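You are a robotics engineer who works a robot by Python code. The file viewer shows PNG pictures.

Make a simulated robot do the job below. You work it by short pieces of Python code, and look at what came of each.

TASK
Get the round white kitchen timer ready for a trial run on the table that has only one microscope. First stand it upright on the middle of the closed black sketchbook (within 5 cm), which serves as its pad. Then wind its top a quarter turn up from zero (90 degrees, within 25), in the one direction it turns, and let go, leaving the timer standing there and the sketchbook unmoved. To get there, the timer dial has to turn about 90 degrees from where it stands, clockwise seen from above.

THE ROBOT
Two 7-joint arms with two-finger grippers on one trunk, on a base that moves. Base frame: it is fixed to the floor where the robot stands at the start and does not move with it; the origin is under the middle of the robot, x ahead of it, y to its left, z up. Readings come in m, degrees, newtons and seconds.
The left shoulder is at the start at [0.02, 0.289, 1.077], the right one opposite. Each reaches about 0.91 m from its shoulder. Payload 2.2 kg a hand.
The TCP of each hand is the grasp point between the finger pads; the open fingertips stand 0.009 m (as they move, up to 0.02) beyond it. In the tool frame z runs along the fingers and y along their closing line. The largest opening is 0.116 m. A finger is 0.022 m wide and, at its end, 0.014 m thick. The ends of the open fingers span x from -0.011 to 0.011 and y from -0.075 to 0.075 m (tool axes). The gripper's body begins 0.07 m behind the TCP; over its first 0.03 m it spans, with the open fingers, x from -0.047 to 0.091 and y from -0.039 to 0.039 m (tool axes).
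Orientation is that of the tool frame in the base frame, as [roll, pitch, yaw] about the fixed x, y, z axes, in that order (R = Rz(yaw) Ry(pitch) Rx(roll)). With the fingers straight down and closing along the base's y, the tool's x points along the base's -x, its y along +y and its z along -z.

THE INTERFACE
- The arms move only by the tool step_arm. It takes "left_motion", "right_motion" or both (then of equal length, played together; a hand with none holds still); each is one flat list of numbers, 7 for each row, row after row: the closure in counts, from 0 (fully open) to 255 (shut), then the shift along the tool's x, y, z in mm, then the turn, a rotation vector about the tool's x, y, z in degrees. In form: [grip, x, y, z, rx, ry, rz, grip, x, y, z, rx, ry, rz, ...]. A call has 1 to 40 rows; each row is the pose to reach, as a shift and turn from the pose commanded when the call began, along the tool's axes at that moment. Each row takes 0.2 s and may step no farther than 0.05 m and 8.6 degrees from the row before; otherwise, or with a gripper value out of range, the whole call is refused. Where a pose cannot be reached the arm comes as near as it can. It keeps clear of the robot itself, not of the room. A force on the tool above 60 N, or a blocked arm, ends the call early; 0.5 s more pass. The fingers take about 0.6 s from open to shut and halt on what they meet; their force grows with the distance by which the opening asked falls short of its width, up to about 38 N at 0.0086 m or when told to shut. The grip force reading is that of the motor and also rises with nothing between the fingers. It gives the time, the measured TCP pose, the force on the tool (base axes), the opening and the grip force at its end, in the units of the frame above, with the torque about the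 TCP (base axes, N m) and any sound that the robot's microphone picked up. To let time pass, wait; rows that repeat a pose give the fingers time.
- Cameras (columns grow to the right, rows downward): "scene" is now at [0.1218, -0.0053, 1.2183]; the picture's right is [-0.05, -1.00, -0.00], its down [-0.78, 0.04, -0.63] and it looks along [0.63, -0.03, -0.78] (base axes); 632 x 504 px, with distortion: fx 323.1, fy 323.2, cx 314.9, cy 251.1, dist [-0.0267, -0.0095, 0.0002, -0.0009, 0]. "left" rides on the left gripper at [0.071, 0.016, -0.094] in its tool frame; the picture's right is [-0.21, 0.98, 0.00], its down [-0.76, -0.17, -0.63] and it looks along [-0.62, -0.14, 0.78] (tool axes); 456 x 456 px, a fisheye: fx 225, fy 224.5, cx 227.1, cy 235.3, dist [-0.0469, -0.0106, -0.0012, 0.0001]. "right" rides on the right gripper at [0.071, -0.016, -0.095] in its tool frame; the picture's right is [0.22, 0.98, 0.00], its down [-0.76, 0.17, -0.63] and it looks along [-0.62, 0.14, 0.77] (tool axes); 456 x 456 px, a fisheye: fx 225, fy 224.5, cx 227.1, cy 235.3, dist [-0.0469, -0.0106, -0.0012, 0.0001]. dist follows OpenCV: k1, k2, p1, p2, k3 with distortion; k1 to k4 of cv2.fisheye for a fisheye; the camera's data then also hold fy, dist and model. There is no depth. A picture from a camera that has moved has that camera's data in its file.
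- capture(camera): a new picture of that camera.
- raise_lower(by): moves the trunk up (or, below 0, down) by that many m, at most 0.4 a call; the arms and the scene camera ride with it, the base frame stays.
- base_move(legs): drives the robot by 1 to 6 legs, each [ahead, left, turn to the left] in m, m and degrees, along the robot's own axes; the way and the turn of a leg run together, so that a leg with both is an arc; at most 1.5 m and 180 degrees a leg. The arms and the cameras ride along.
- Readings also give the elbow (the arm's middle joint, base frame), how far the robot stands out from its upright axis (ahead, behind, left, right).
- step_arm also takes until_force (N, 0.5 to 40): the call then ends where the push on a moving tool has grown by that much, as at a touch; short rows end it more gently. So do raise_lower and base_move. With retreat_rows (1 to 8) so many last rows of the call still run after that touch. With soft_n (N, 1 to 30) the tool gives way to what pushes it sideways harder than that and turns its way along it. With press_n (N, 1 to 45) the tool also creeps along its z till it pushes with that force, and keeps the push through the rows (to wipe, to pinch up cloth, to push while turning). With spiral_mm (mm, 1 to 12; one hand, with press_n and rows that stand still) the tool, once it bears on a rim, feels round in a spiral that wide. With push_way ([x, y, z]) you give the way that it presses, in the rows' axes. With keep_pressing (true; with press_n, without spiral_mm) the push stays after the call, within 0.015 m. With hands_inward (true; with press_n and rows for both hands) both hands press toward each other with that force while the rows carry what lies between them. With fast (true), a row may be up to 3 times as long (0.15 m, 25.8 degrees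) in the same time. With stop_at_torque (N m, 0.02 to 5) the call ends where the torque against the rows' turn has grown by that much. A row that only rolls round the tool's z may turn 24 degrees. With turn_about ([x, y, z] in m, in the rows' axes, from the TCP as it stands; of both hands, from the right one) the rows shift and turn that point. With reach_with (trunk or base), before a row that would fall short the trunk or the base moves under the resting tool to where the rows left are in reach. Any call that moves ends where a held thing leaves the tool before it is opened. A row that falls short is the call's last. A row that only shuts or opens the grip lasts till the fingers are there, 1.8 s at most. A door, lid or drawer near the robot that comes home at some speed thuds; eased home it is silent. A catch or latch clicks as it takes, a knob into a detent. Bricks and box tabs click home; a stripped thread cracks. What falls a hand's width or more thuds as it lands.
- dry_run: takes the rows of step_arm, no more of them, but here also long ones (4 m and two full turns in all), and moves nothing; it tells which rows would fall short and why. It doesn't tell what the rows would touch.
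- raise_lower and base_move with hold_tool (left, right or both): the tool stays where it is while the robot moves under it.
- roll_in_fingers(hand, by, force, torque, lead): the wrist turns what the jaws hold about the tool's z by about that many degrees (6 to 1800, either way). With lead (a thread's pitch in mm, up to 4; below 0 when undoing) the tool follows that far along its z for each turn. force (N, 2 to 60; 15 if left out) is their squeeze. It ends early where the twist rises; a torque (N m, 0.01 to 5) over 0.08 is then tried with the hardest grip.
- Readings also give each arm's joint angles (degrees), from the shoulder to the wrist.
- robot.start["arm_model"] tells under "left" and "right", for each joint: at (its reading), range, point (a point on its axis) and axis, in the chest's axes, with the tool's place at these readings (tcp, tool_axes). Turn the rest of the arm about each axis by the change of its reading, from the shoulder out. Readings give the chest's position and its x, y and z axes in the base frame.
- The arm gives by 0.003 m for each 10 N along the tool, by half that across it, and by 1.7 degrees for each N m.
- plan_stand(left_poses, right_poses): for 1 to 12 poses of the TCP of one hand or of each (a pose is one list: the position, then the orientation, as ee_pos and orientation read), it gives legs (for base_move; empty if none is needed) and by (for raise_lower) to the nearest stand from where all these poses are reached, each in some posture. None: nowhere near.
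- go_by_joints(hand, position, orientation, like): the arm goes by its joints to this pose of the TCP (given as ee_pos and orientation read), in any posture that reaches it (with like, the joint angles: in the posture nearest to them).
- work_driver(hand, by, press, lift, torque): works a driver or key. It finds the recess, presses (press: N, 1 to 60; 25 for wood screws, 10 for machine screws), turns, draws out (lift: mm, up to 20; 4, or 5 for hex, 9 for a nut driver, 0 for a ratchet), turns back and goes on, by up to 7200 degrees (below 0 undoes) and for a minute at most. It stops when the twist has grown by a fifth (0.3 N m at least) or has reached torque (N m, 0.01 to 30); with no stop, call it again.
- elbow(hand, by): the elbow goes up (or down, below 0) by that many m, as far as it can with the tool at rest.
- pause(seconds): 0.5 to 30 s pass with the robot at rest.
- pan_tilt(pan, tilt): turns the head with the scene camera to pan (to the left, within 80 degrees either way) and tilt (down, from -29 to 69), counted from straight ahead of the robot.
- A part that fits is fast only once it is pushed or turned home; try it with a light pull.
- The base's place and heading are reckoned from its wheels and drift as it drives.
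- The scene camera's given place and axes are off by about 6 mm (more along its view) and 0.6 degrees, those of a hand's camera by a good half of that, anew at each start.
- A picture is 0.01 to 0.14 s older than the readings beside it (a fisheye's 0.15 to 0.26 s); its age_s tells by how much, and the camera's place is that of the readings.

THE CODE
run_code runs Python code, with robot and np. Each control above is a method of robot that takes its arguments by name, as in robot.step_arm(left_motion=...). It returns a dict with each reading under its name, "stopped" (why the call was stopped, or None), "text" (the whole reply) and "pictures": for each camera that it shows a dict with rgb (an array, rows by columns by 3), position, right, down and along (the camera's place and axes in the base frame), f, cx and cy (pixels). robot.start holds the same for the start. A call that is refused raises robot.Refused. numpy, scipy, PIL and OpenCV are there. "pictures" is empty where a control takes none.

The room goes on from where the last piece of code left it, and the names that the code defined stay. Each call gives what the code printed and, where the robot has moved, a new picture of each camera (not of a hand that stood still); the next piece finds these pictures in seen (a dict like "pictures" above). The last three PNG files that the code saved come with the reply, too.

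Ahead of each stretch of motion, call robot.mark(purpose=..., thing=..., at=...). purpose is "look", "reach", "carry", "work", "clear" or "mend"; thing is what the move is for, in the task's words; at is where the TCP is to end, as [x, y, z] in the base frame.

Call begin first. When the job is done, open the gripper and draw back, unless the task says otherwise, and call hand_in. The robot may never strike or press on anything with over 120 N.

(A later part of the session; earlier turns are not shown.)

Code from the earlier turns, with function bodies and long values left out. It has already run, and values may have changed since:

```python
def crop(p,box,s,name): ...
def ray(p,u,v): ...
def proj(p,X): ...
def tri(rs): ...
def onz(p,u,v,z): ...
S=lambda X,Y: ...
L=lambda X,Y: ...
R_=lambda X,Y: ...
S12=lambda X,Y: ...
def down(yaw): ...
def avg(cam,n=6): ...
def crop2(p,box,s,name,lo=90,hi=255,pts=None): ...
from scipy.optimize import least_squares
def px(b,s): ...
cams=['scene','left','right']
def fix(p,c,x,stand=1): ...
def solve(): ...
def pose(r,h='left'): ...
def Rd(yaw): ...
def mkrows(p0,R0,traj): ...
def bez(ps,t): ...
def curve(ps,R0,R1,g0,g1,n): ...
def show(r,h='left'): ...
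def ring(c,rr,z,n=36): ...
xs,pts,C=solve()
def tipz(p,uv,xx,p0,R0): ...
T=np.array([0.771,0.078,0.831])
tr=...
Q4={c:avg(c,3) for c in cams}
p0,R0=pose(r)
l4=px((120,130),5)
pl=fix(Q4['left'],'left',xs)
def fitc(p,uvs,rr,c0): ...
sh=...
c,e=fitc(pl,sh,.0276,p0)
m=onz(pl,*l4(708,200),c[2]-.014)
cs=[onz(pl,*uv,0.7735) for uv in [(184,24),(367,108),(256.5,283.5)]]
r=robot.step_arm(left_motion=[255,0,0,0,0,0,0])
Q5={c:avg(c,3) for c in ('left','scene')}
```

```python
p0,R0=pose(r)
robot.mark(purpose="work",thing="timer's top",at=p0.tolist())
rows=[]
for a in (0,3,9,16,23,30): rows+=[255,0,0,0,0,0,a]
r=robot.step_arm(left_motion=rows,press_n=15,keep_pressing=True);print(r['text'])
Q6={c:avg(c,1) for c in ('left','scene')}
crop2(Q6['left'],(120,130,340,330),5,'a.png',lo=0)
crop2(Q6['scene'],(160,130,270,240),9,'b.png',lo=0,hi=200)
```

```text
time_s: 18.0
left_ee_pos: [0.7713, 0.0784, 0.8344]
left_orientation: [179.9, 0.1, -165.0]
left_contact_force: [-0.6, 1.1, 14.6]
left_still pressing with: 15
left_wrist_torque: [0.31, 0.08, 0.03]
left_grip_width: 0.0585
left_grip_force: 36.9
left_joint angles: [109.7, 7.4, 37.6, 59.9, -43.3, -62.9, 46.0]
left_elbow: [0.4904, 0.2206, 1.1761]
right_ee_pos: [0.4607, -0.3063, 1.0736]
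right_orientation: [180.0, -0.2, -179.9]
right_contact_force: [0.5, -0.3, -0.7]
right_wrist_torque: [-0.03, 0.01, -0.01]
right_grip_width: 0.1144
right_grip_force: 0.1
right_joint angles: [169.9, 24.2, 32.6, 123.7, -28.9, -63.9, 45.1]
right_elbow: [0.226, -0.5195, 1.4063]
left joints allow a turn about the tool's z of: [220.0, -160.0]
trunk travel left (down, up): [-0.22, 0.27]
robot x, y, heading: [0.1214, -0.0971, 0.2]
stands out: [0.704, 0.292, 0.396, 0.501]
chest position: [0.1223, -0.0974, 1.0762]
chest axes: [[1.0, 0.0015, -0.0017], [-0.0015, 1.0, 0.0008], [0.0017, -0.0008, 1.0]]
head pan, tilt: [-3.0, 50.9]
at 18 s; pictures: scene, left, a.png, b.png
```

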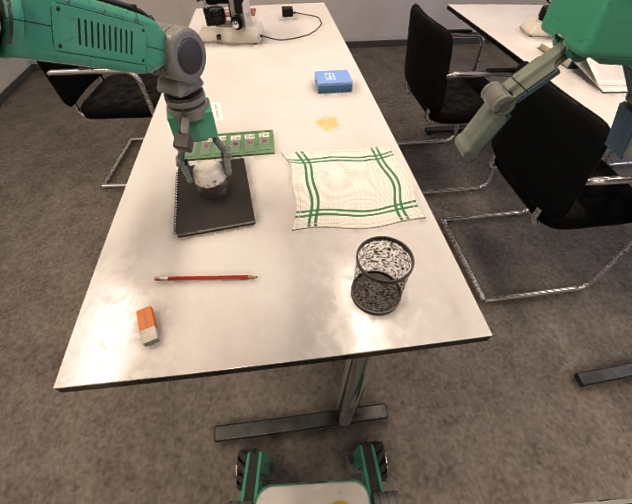

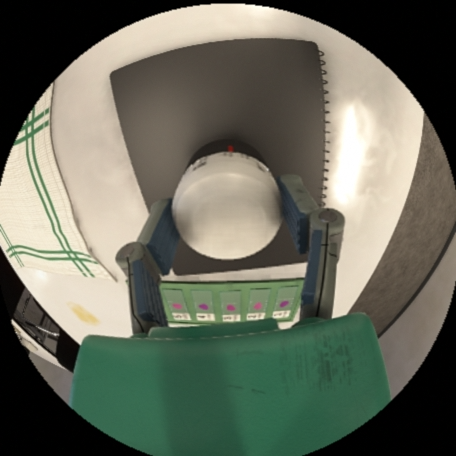

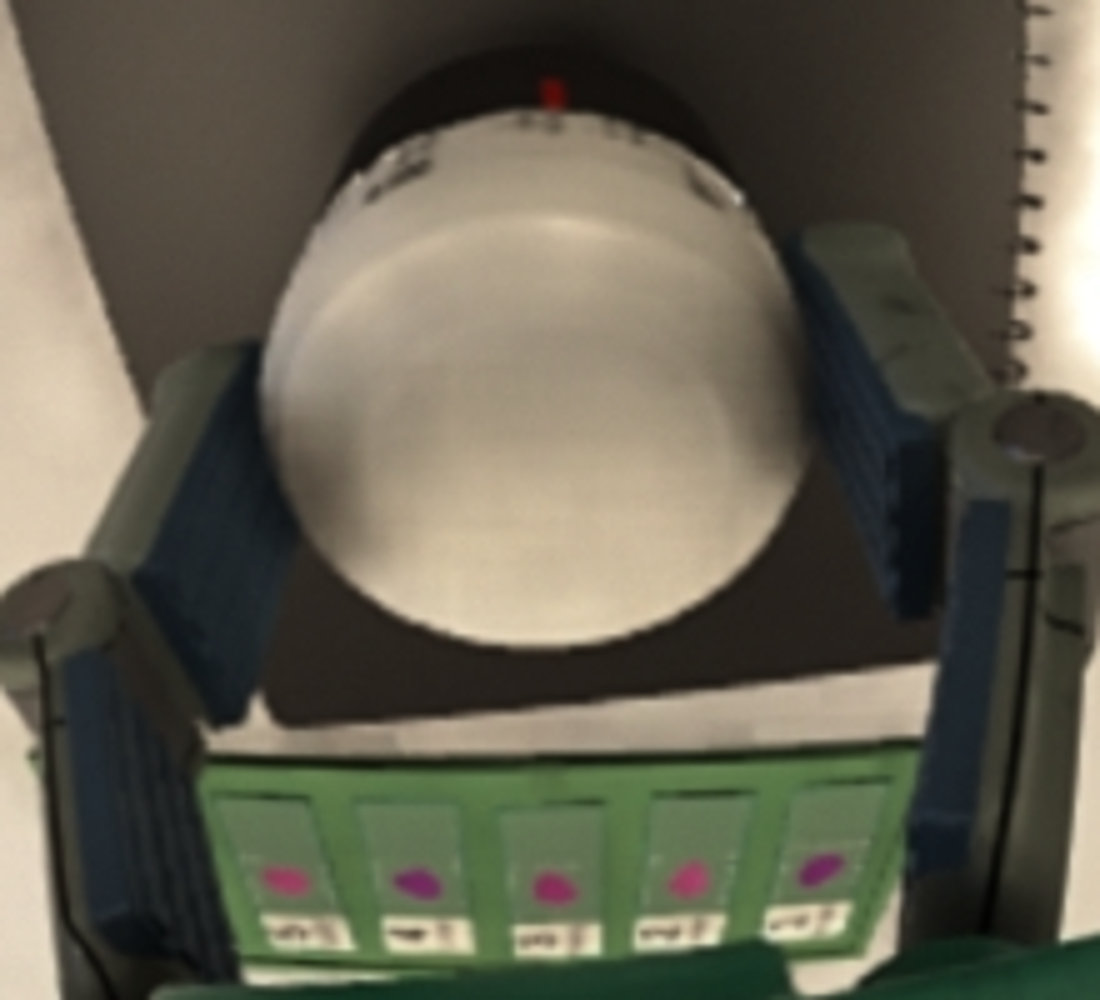

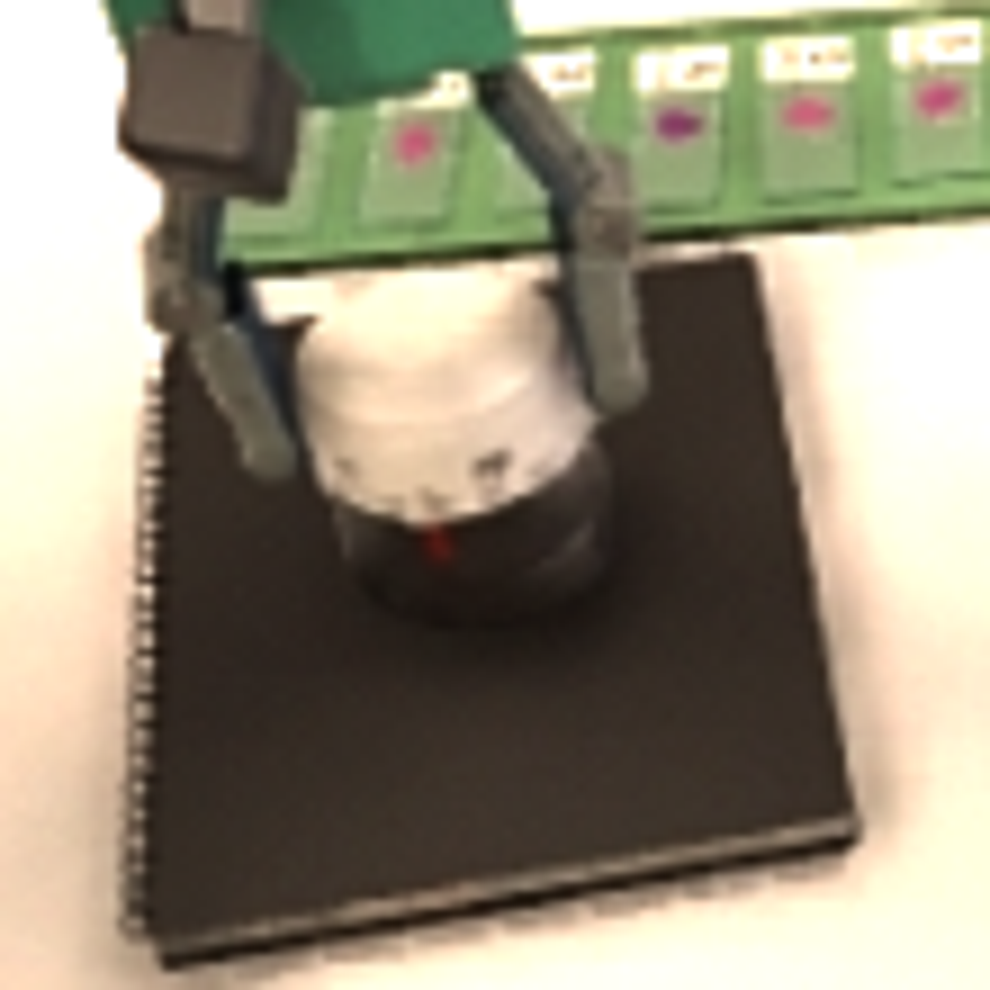

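```python
robot.mark(purpose="work",thing="timer's top",at=list(r['left_ee_pos']))
rows=[]
for a in (4,11,19,27,35,43,51,57,61): rows+=[255,0,0,0,0,0,a]
r=robot.step_arm(left_motion=rows,press_n=15);print(r['text'])
Q7={c:avg(c,1) for c in ('left','scene')}
crop2(Q7['left'],(120,130,340,330),5,'a.png',lo=0)
crop2(Q7['scene'],(160,130,270,240),9,'b.png',lo=0,hi=200)
```

```text
time_s: 20.3
left_ee_pos: [0.7715, 0.0793, 0.8341]
left_orientation: [179.8, 0.3, 134.1]
left_contact_force: [-1.6, 1.8, 17.9]
left_wrist_torque: [0.02, 0.12, 0.02]
left_grip_width: 0.0585
left_grip_force: 38.3
left_joint angles: [107.5, 10.1, 44.3, 60.1, -50.8, -65.2, -12.0]
left_elbow: [0.4931, 0.2334, 1.1628]
right_ee_pos: [0.4608, -0.3061, 1.0738]
right_orientation: [180.0, -0.1, -179.9]
right_contact_force: [-0.1, 0.4, 0.4]
right_wrist_torque: [0.0, 0.02, 0.01]
right_grip_width: 0.1144
right_grip_force: 0.0
right_joint angles: [169.9, 24.2, 32.6, 123.7, -28.9, -63.9, 45.1]
right_elbow: [0.226, -0.5195, 1.4063]
left joints allow a turn about the tool's z of: [160.0, -220.0]
trunk travel left (down, up): [-0.22, 0.27]
robot x, y, heading: [0.1215, -0.0971, 0.2]
stands out: [0.703, 0.292, 0.413, 0.501]
chest position: [0.1225, -0.0972, 1.0762]
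chest axes: [[1.0, 0.0015, -0.0018], [-0.0015, 1.0, 0.0006], [0.0018, -0.0006, 1.0]]
head pan, tilt: [-3.0, 50.9]
at 20 s; pictures: scene, left, a.png, b.png
```

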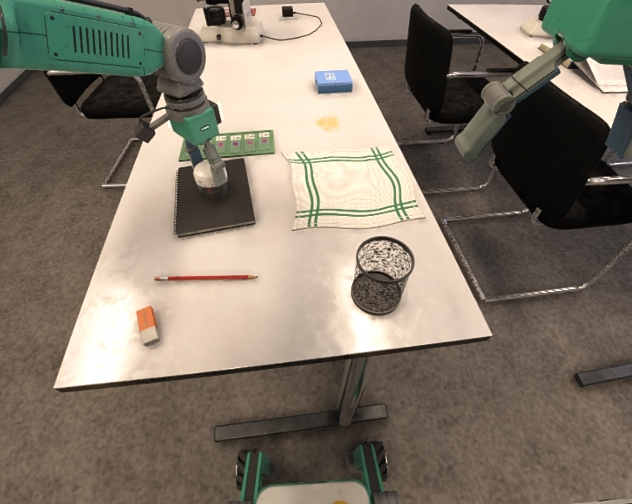

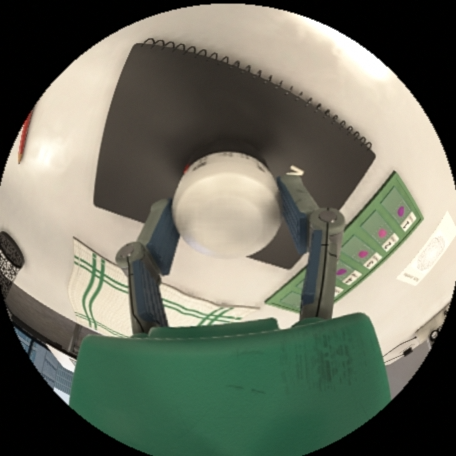

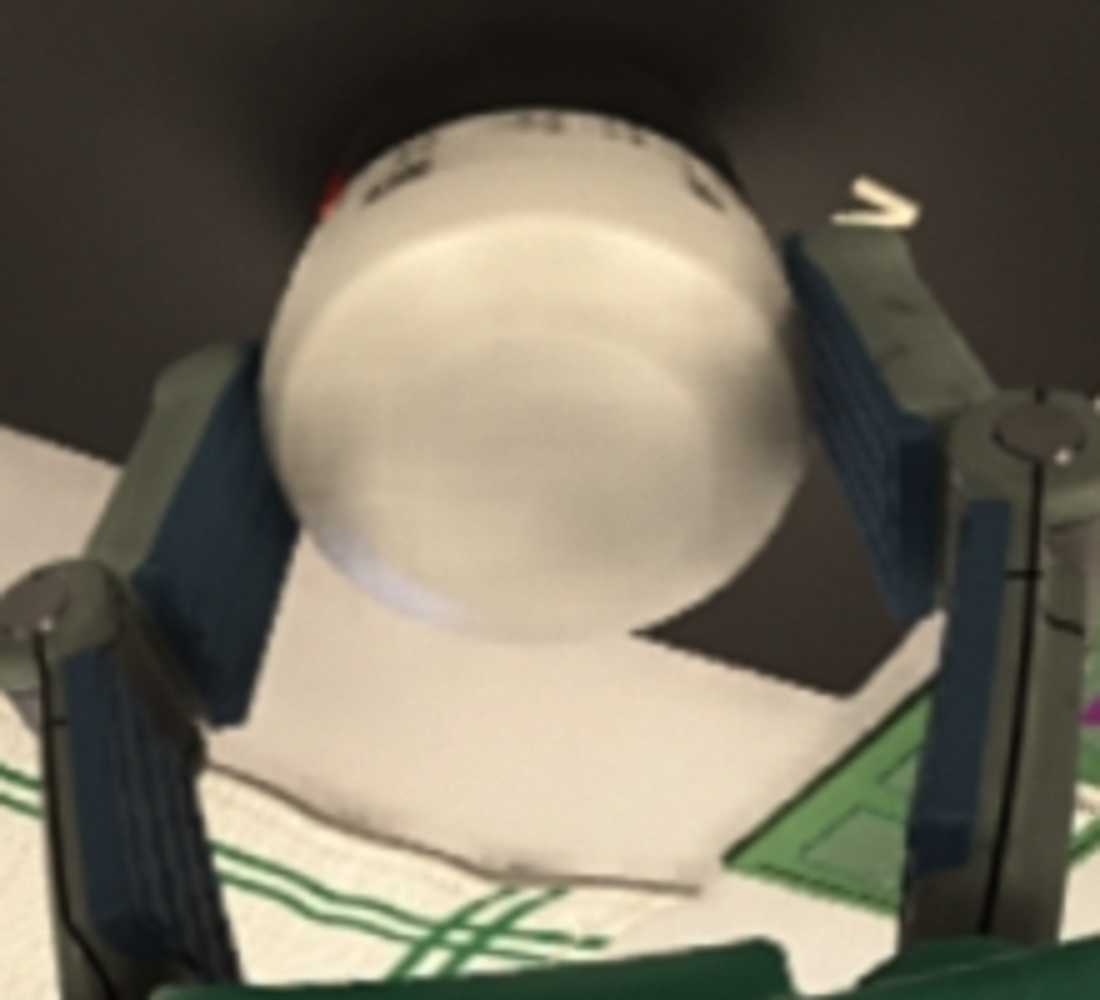

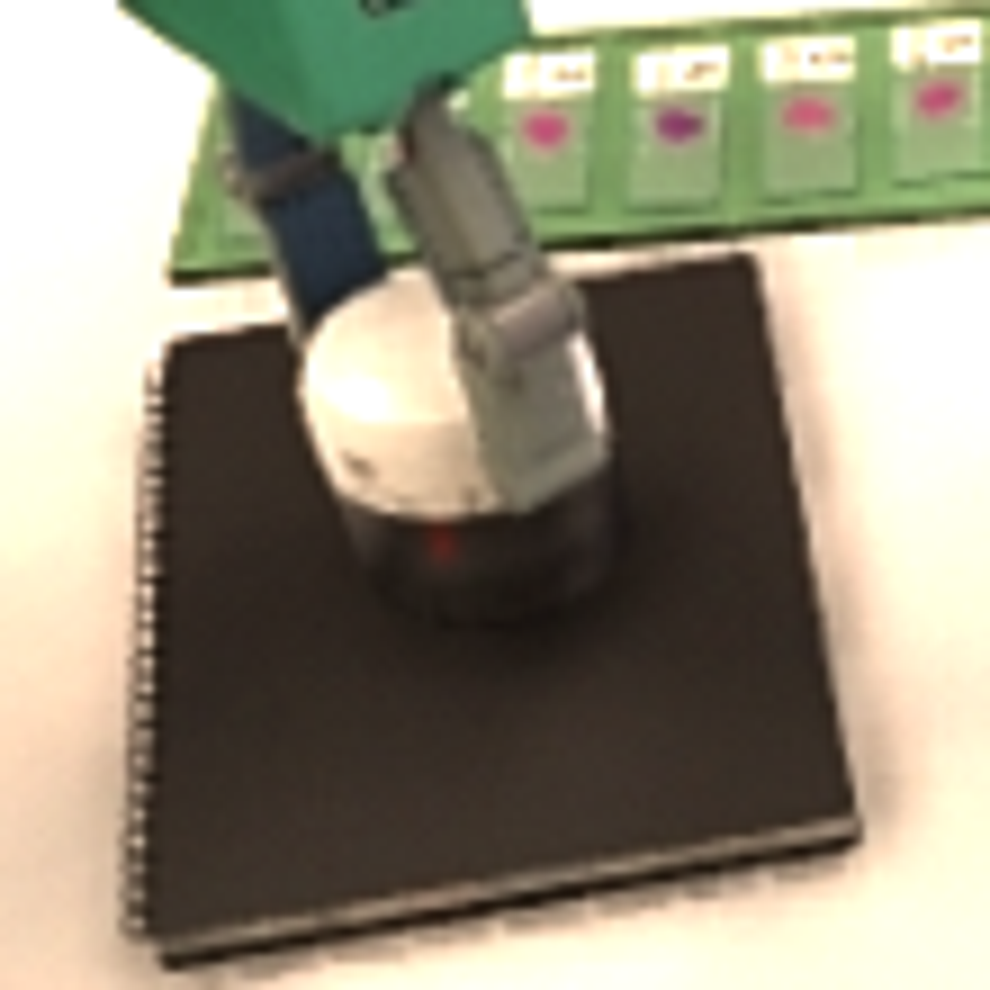

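```python
p0,R0=pose(r)
a=p0+[0,0,0.0045];E=p0+[-0.09,0.05,0.14]
robot.mark(purpose="clear",thing="round white kitchen timer",at=E.tolist())
tr=[(255,a,R0),(30,a,R0)]+curve([a,a+[0,0,0.07],a+[0,0,0.12],E],R0,R0,30,0,9)
r=robot.step_arm(left_motion=mkrows(p0,R0,tr));print(r['text'])
Q8={c:avg(c,3) for c in cams}
crop2(Q8['left'],(130,130,270,270),7,'a.png',lo=0)
crop2(Q8['scene'],(160,130,270,240),9,'b.png',lo=0,hi=230)
```

```text
time_s: 23.5
left_ee_pos: [0.6809, 0.1283, 0.9659]
left_orientation: [179.7, 0.2, 133.7]
left_contact_force: [-0.3, -0.3, 0.1]
left_wrist_torque: [0.0, 0.02, 0.02]
left_grip_width: 0.1143
left_grip_force: 0.0
left_joint angles: [129.7, 24.1, 43.7, 87.9, -50.8, -68.9, -5.1]
left_elbow: [0.4171, 0.3193, 1.2753]
right_ee_pos: [0.4636, -0.3063, 1.0731]
right_orientation: [180.0, -0.2, -179.9]
right_contact_force: [-0.6, -0.3, 0.4]
right_wrist_torque: [0.0, 0.01, 0.01]
right_grip_width: 0.1144
right_grip_force: 0.0
right_joint angles: [170.1, 24.3, 32.6, 123.7, -28.9, -64.0, 45.1]
right_elbow: [0.2303, -0.5195, 1.4039]
left joints allow a turn about the tool's z of: [170.0, -220.0]
trunk travel left (down, up): [-0.22, 0.27]
robot x, y, heading: [0.1214, -0.0971, 0.2]
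stands out: [0.622, 0.291, 0.501, 0.5]
chest position: [0.1257, -0.097, 1.076]
chest axes: [[1.0, 0.0014, -0.0036], [-0.0014, 1.0, -0.0001], [0.0036, 0.0001, 1.0]]
head pan, tilt: [-3.0, 50.9]
at 23 s; pictures: scene, left, a.png, b.png
```

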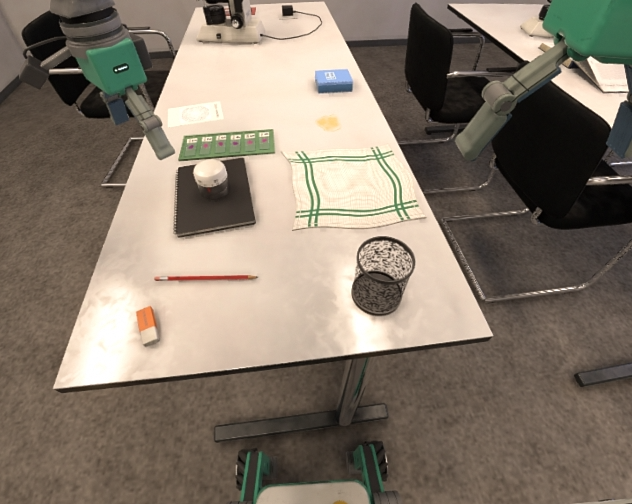

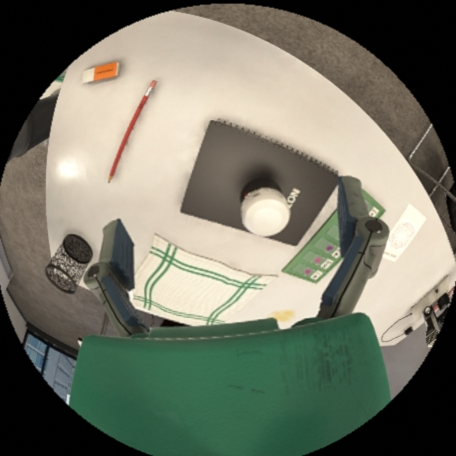

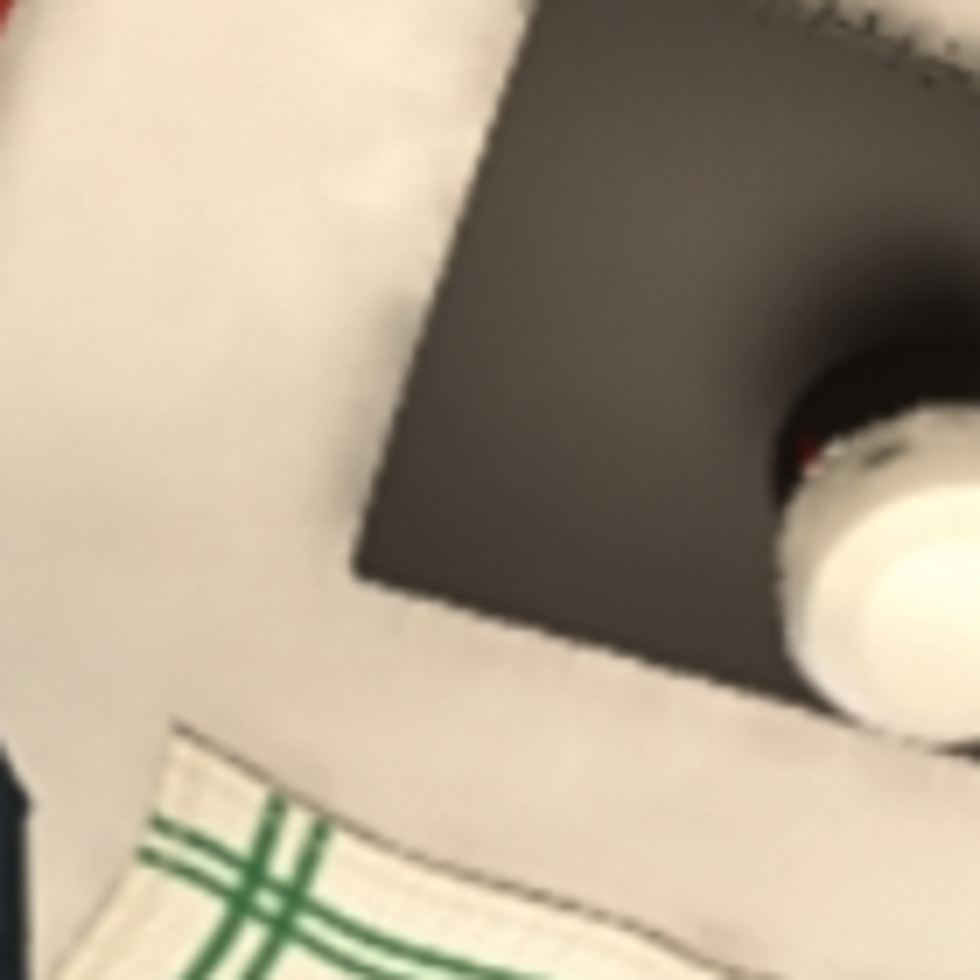

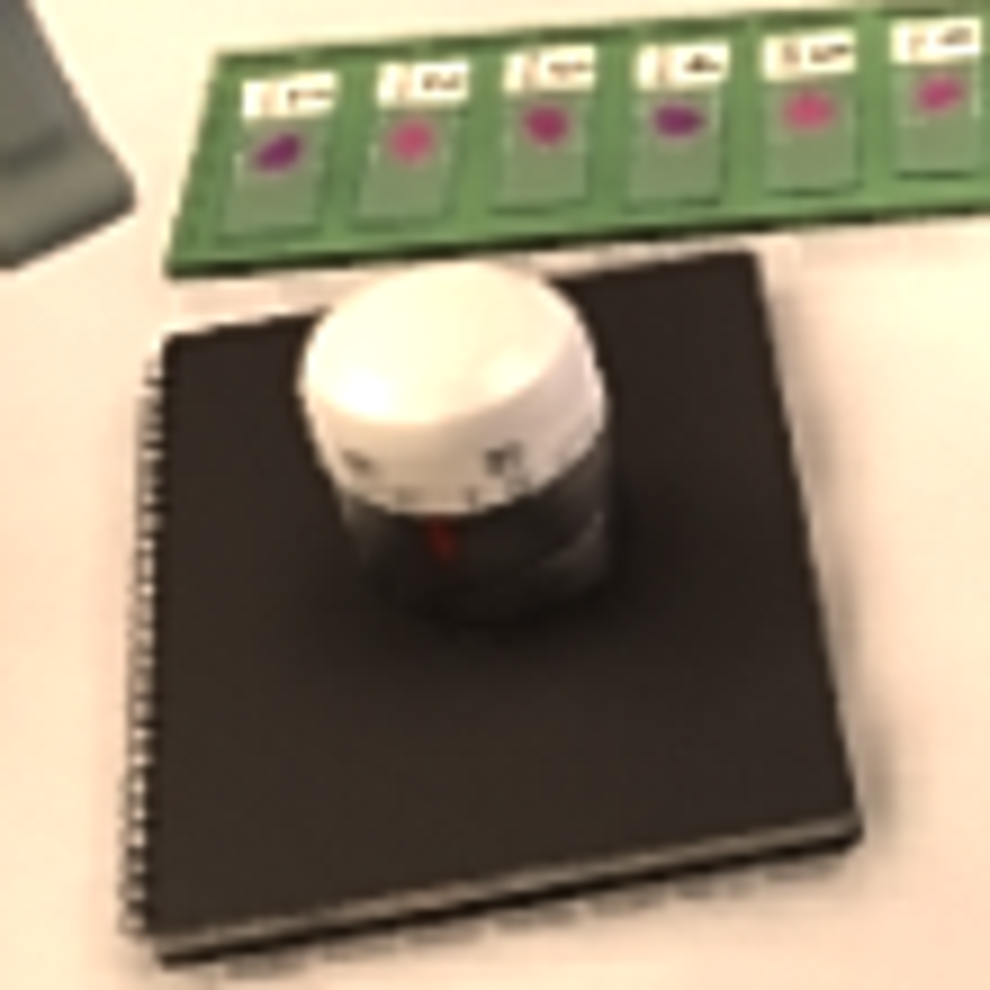

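Request:
hand_in()

```text
Handed in.
```

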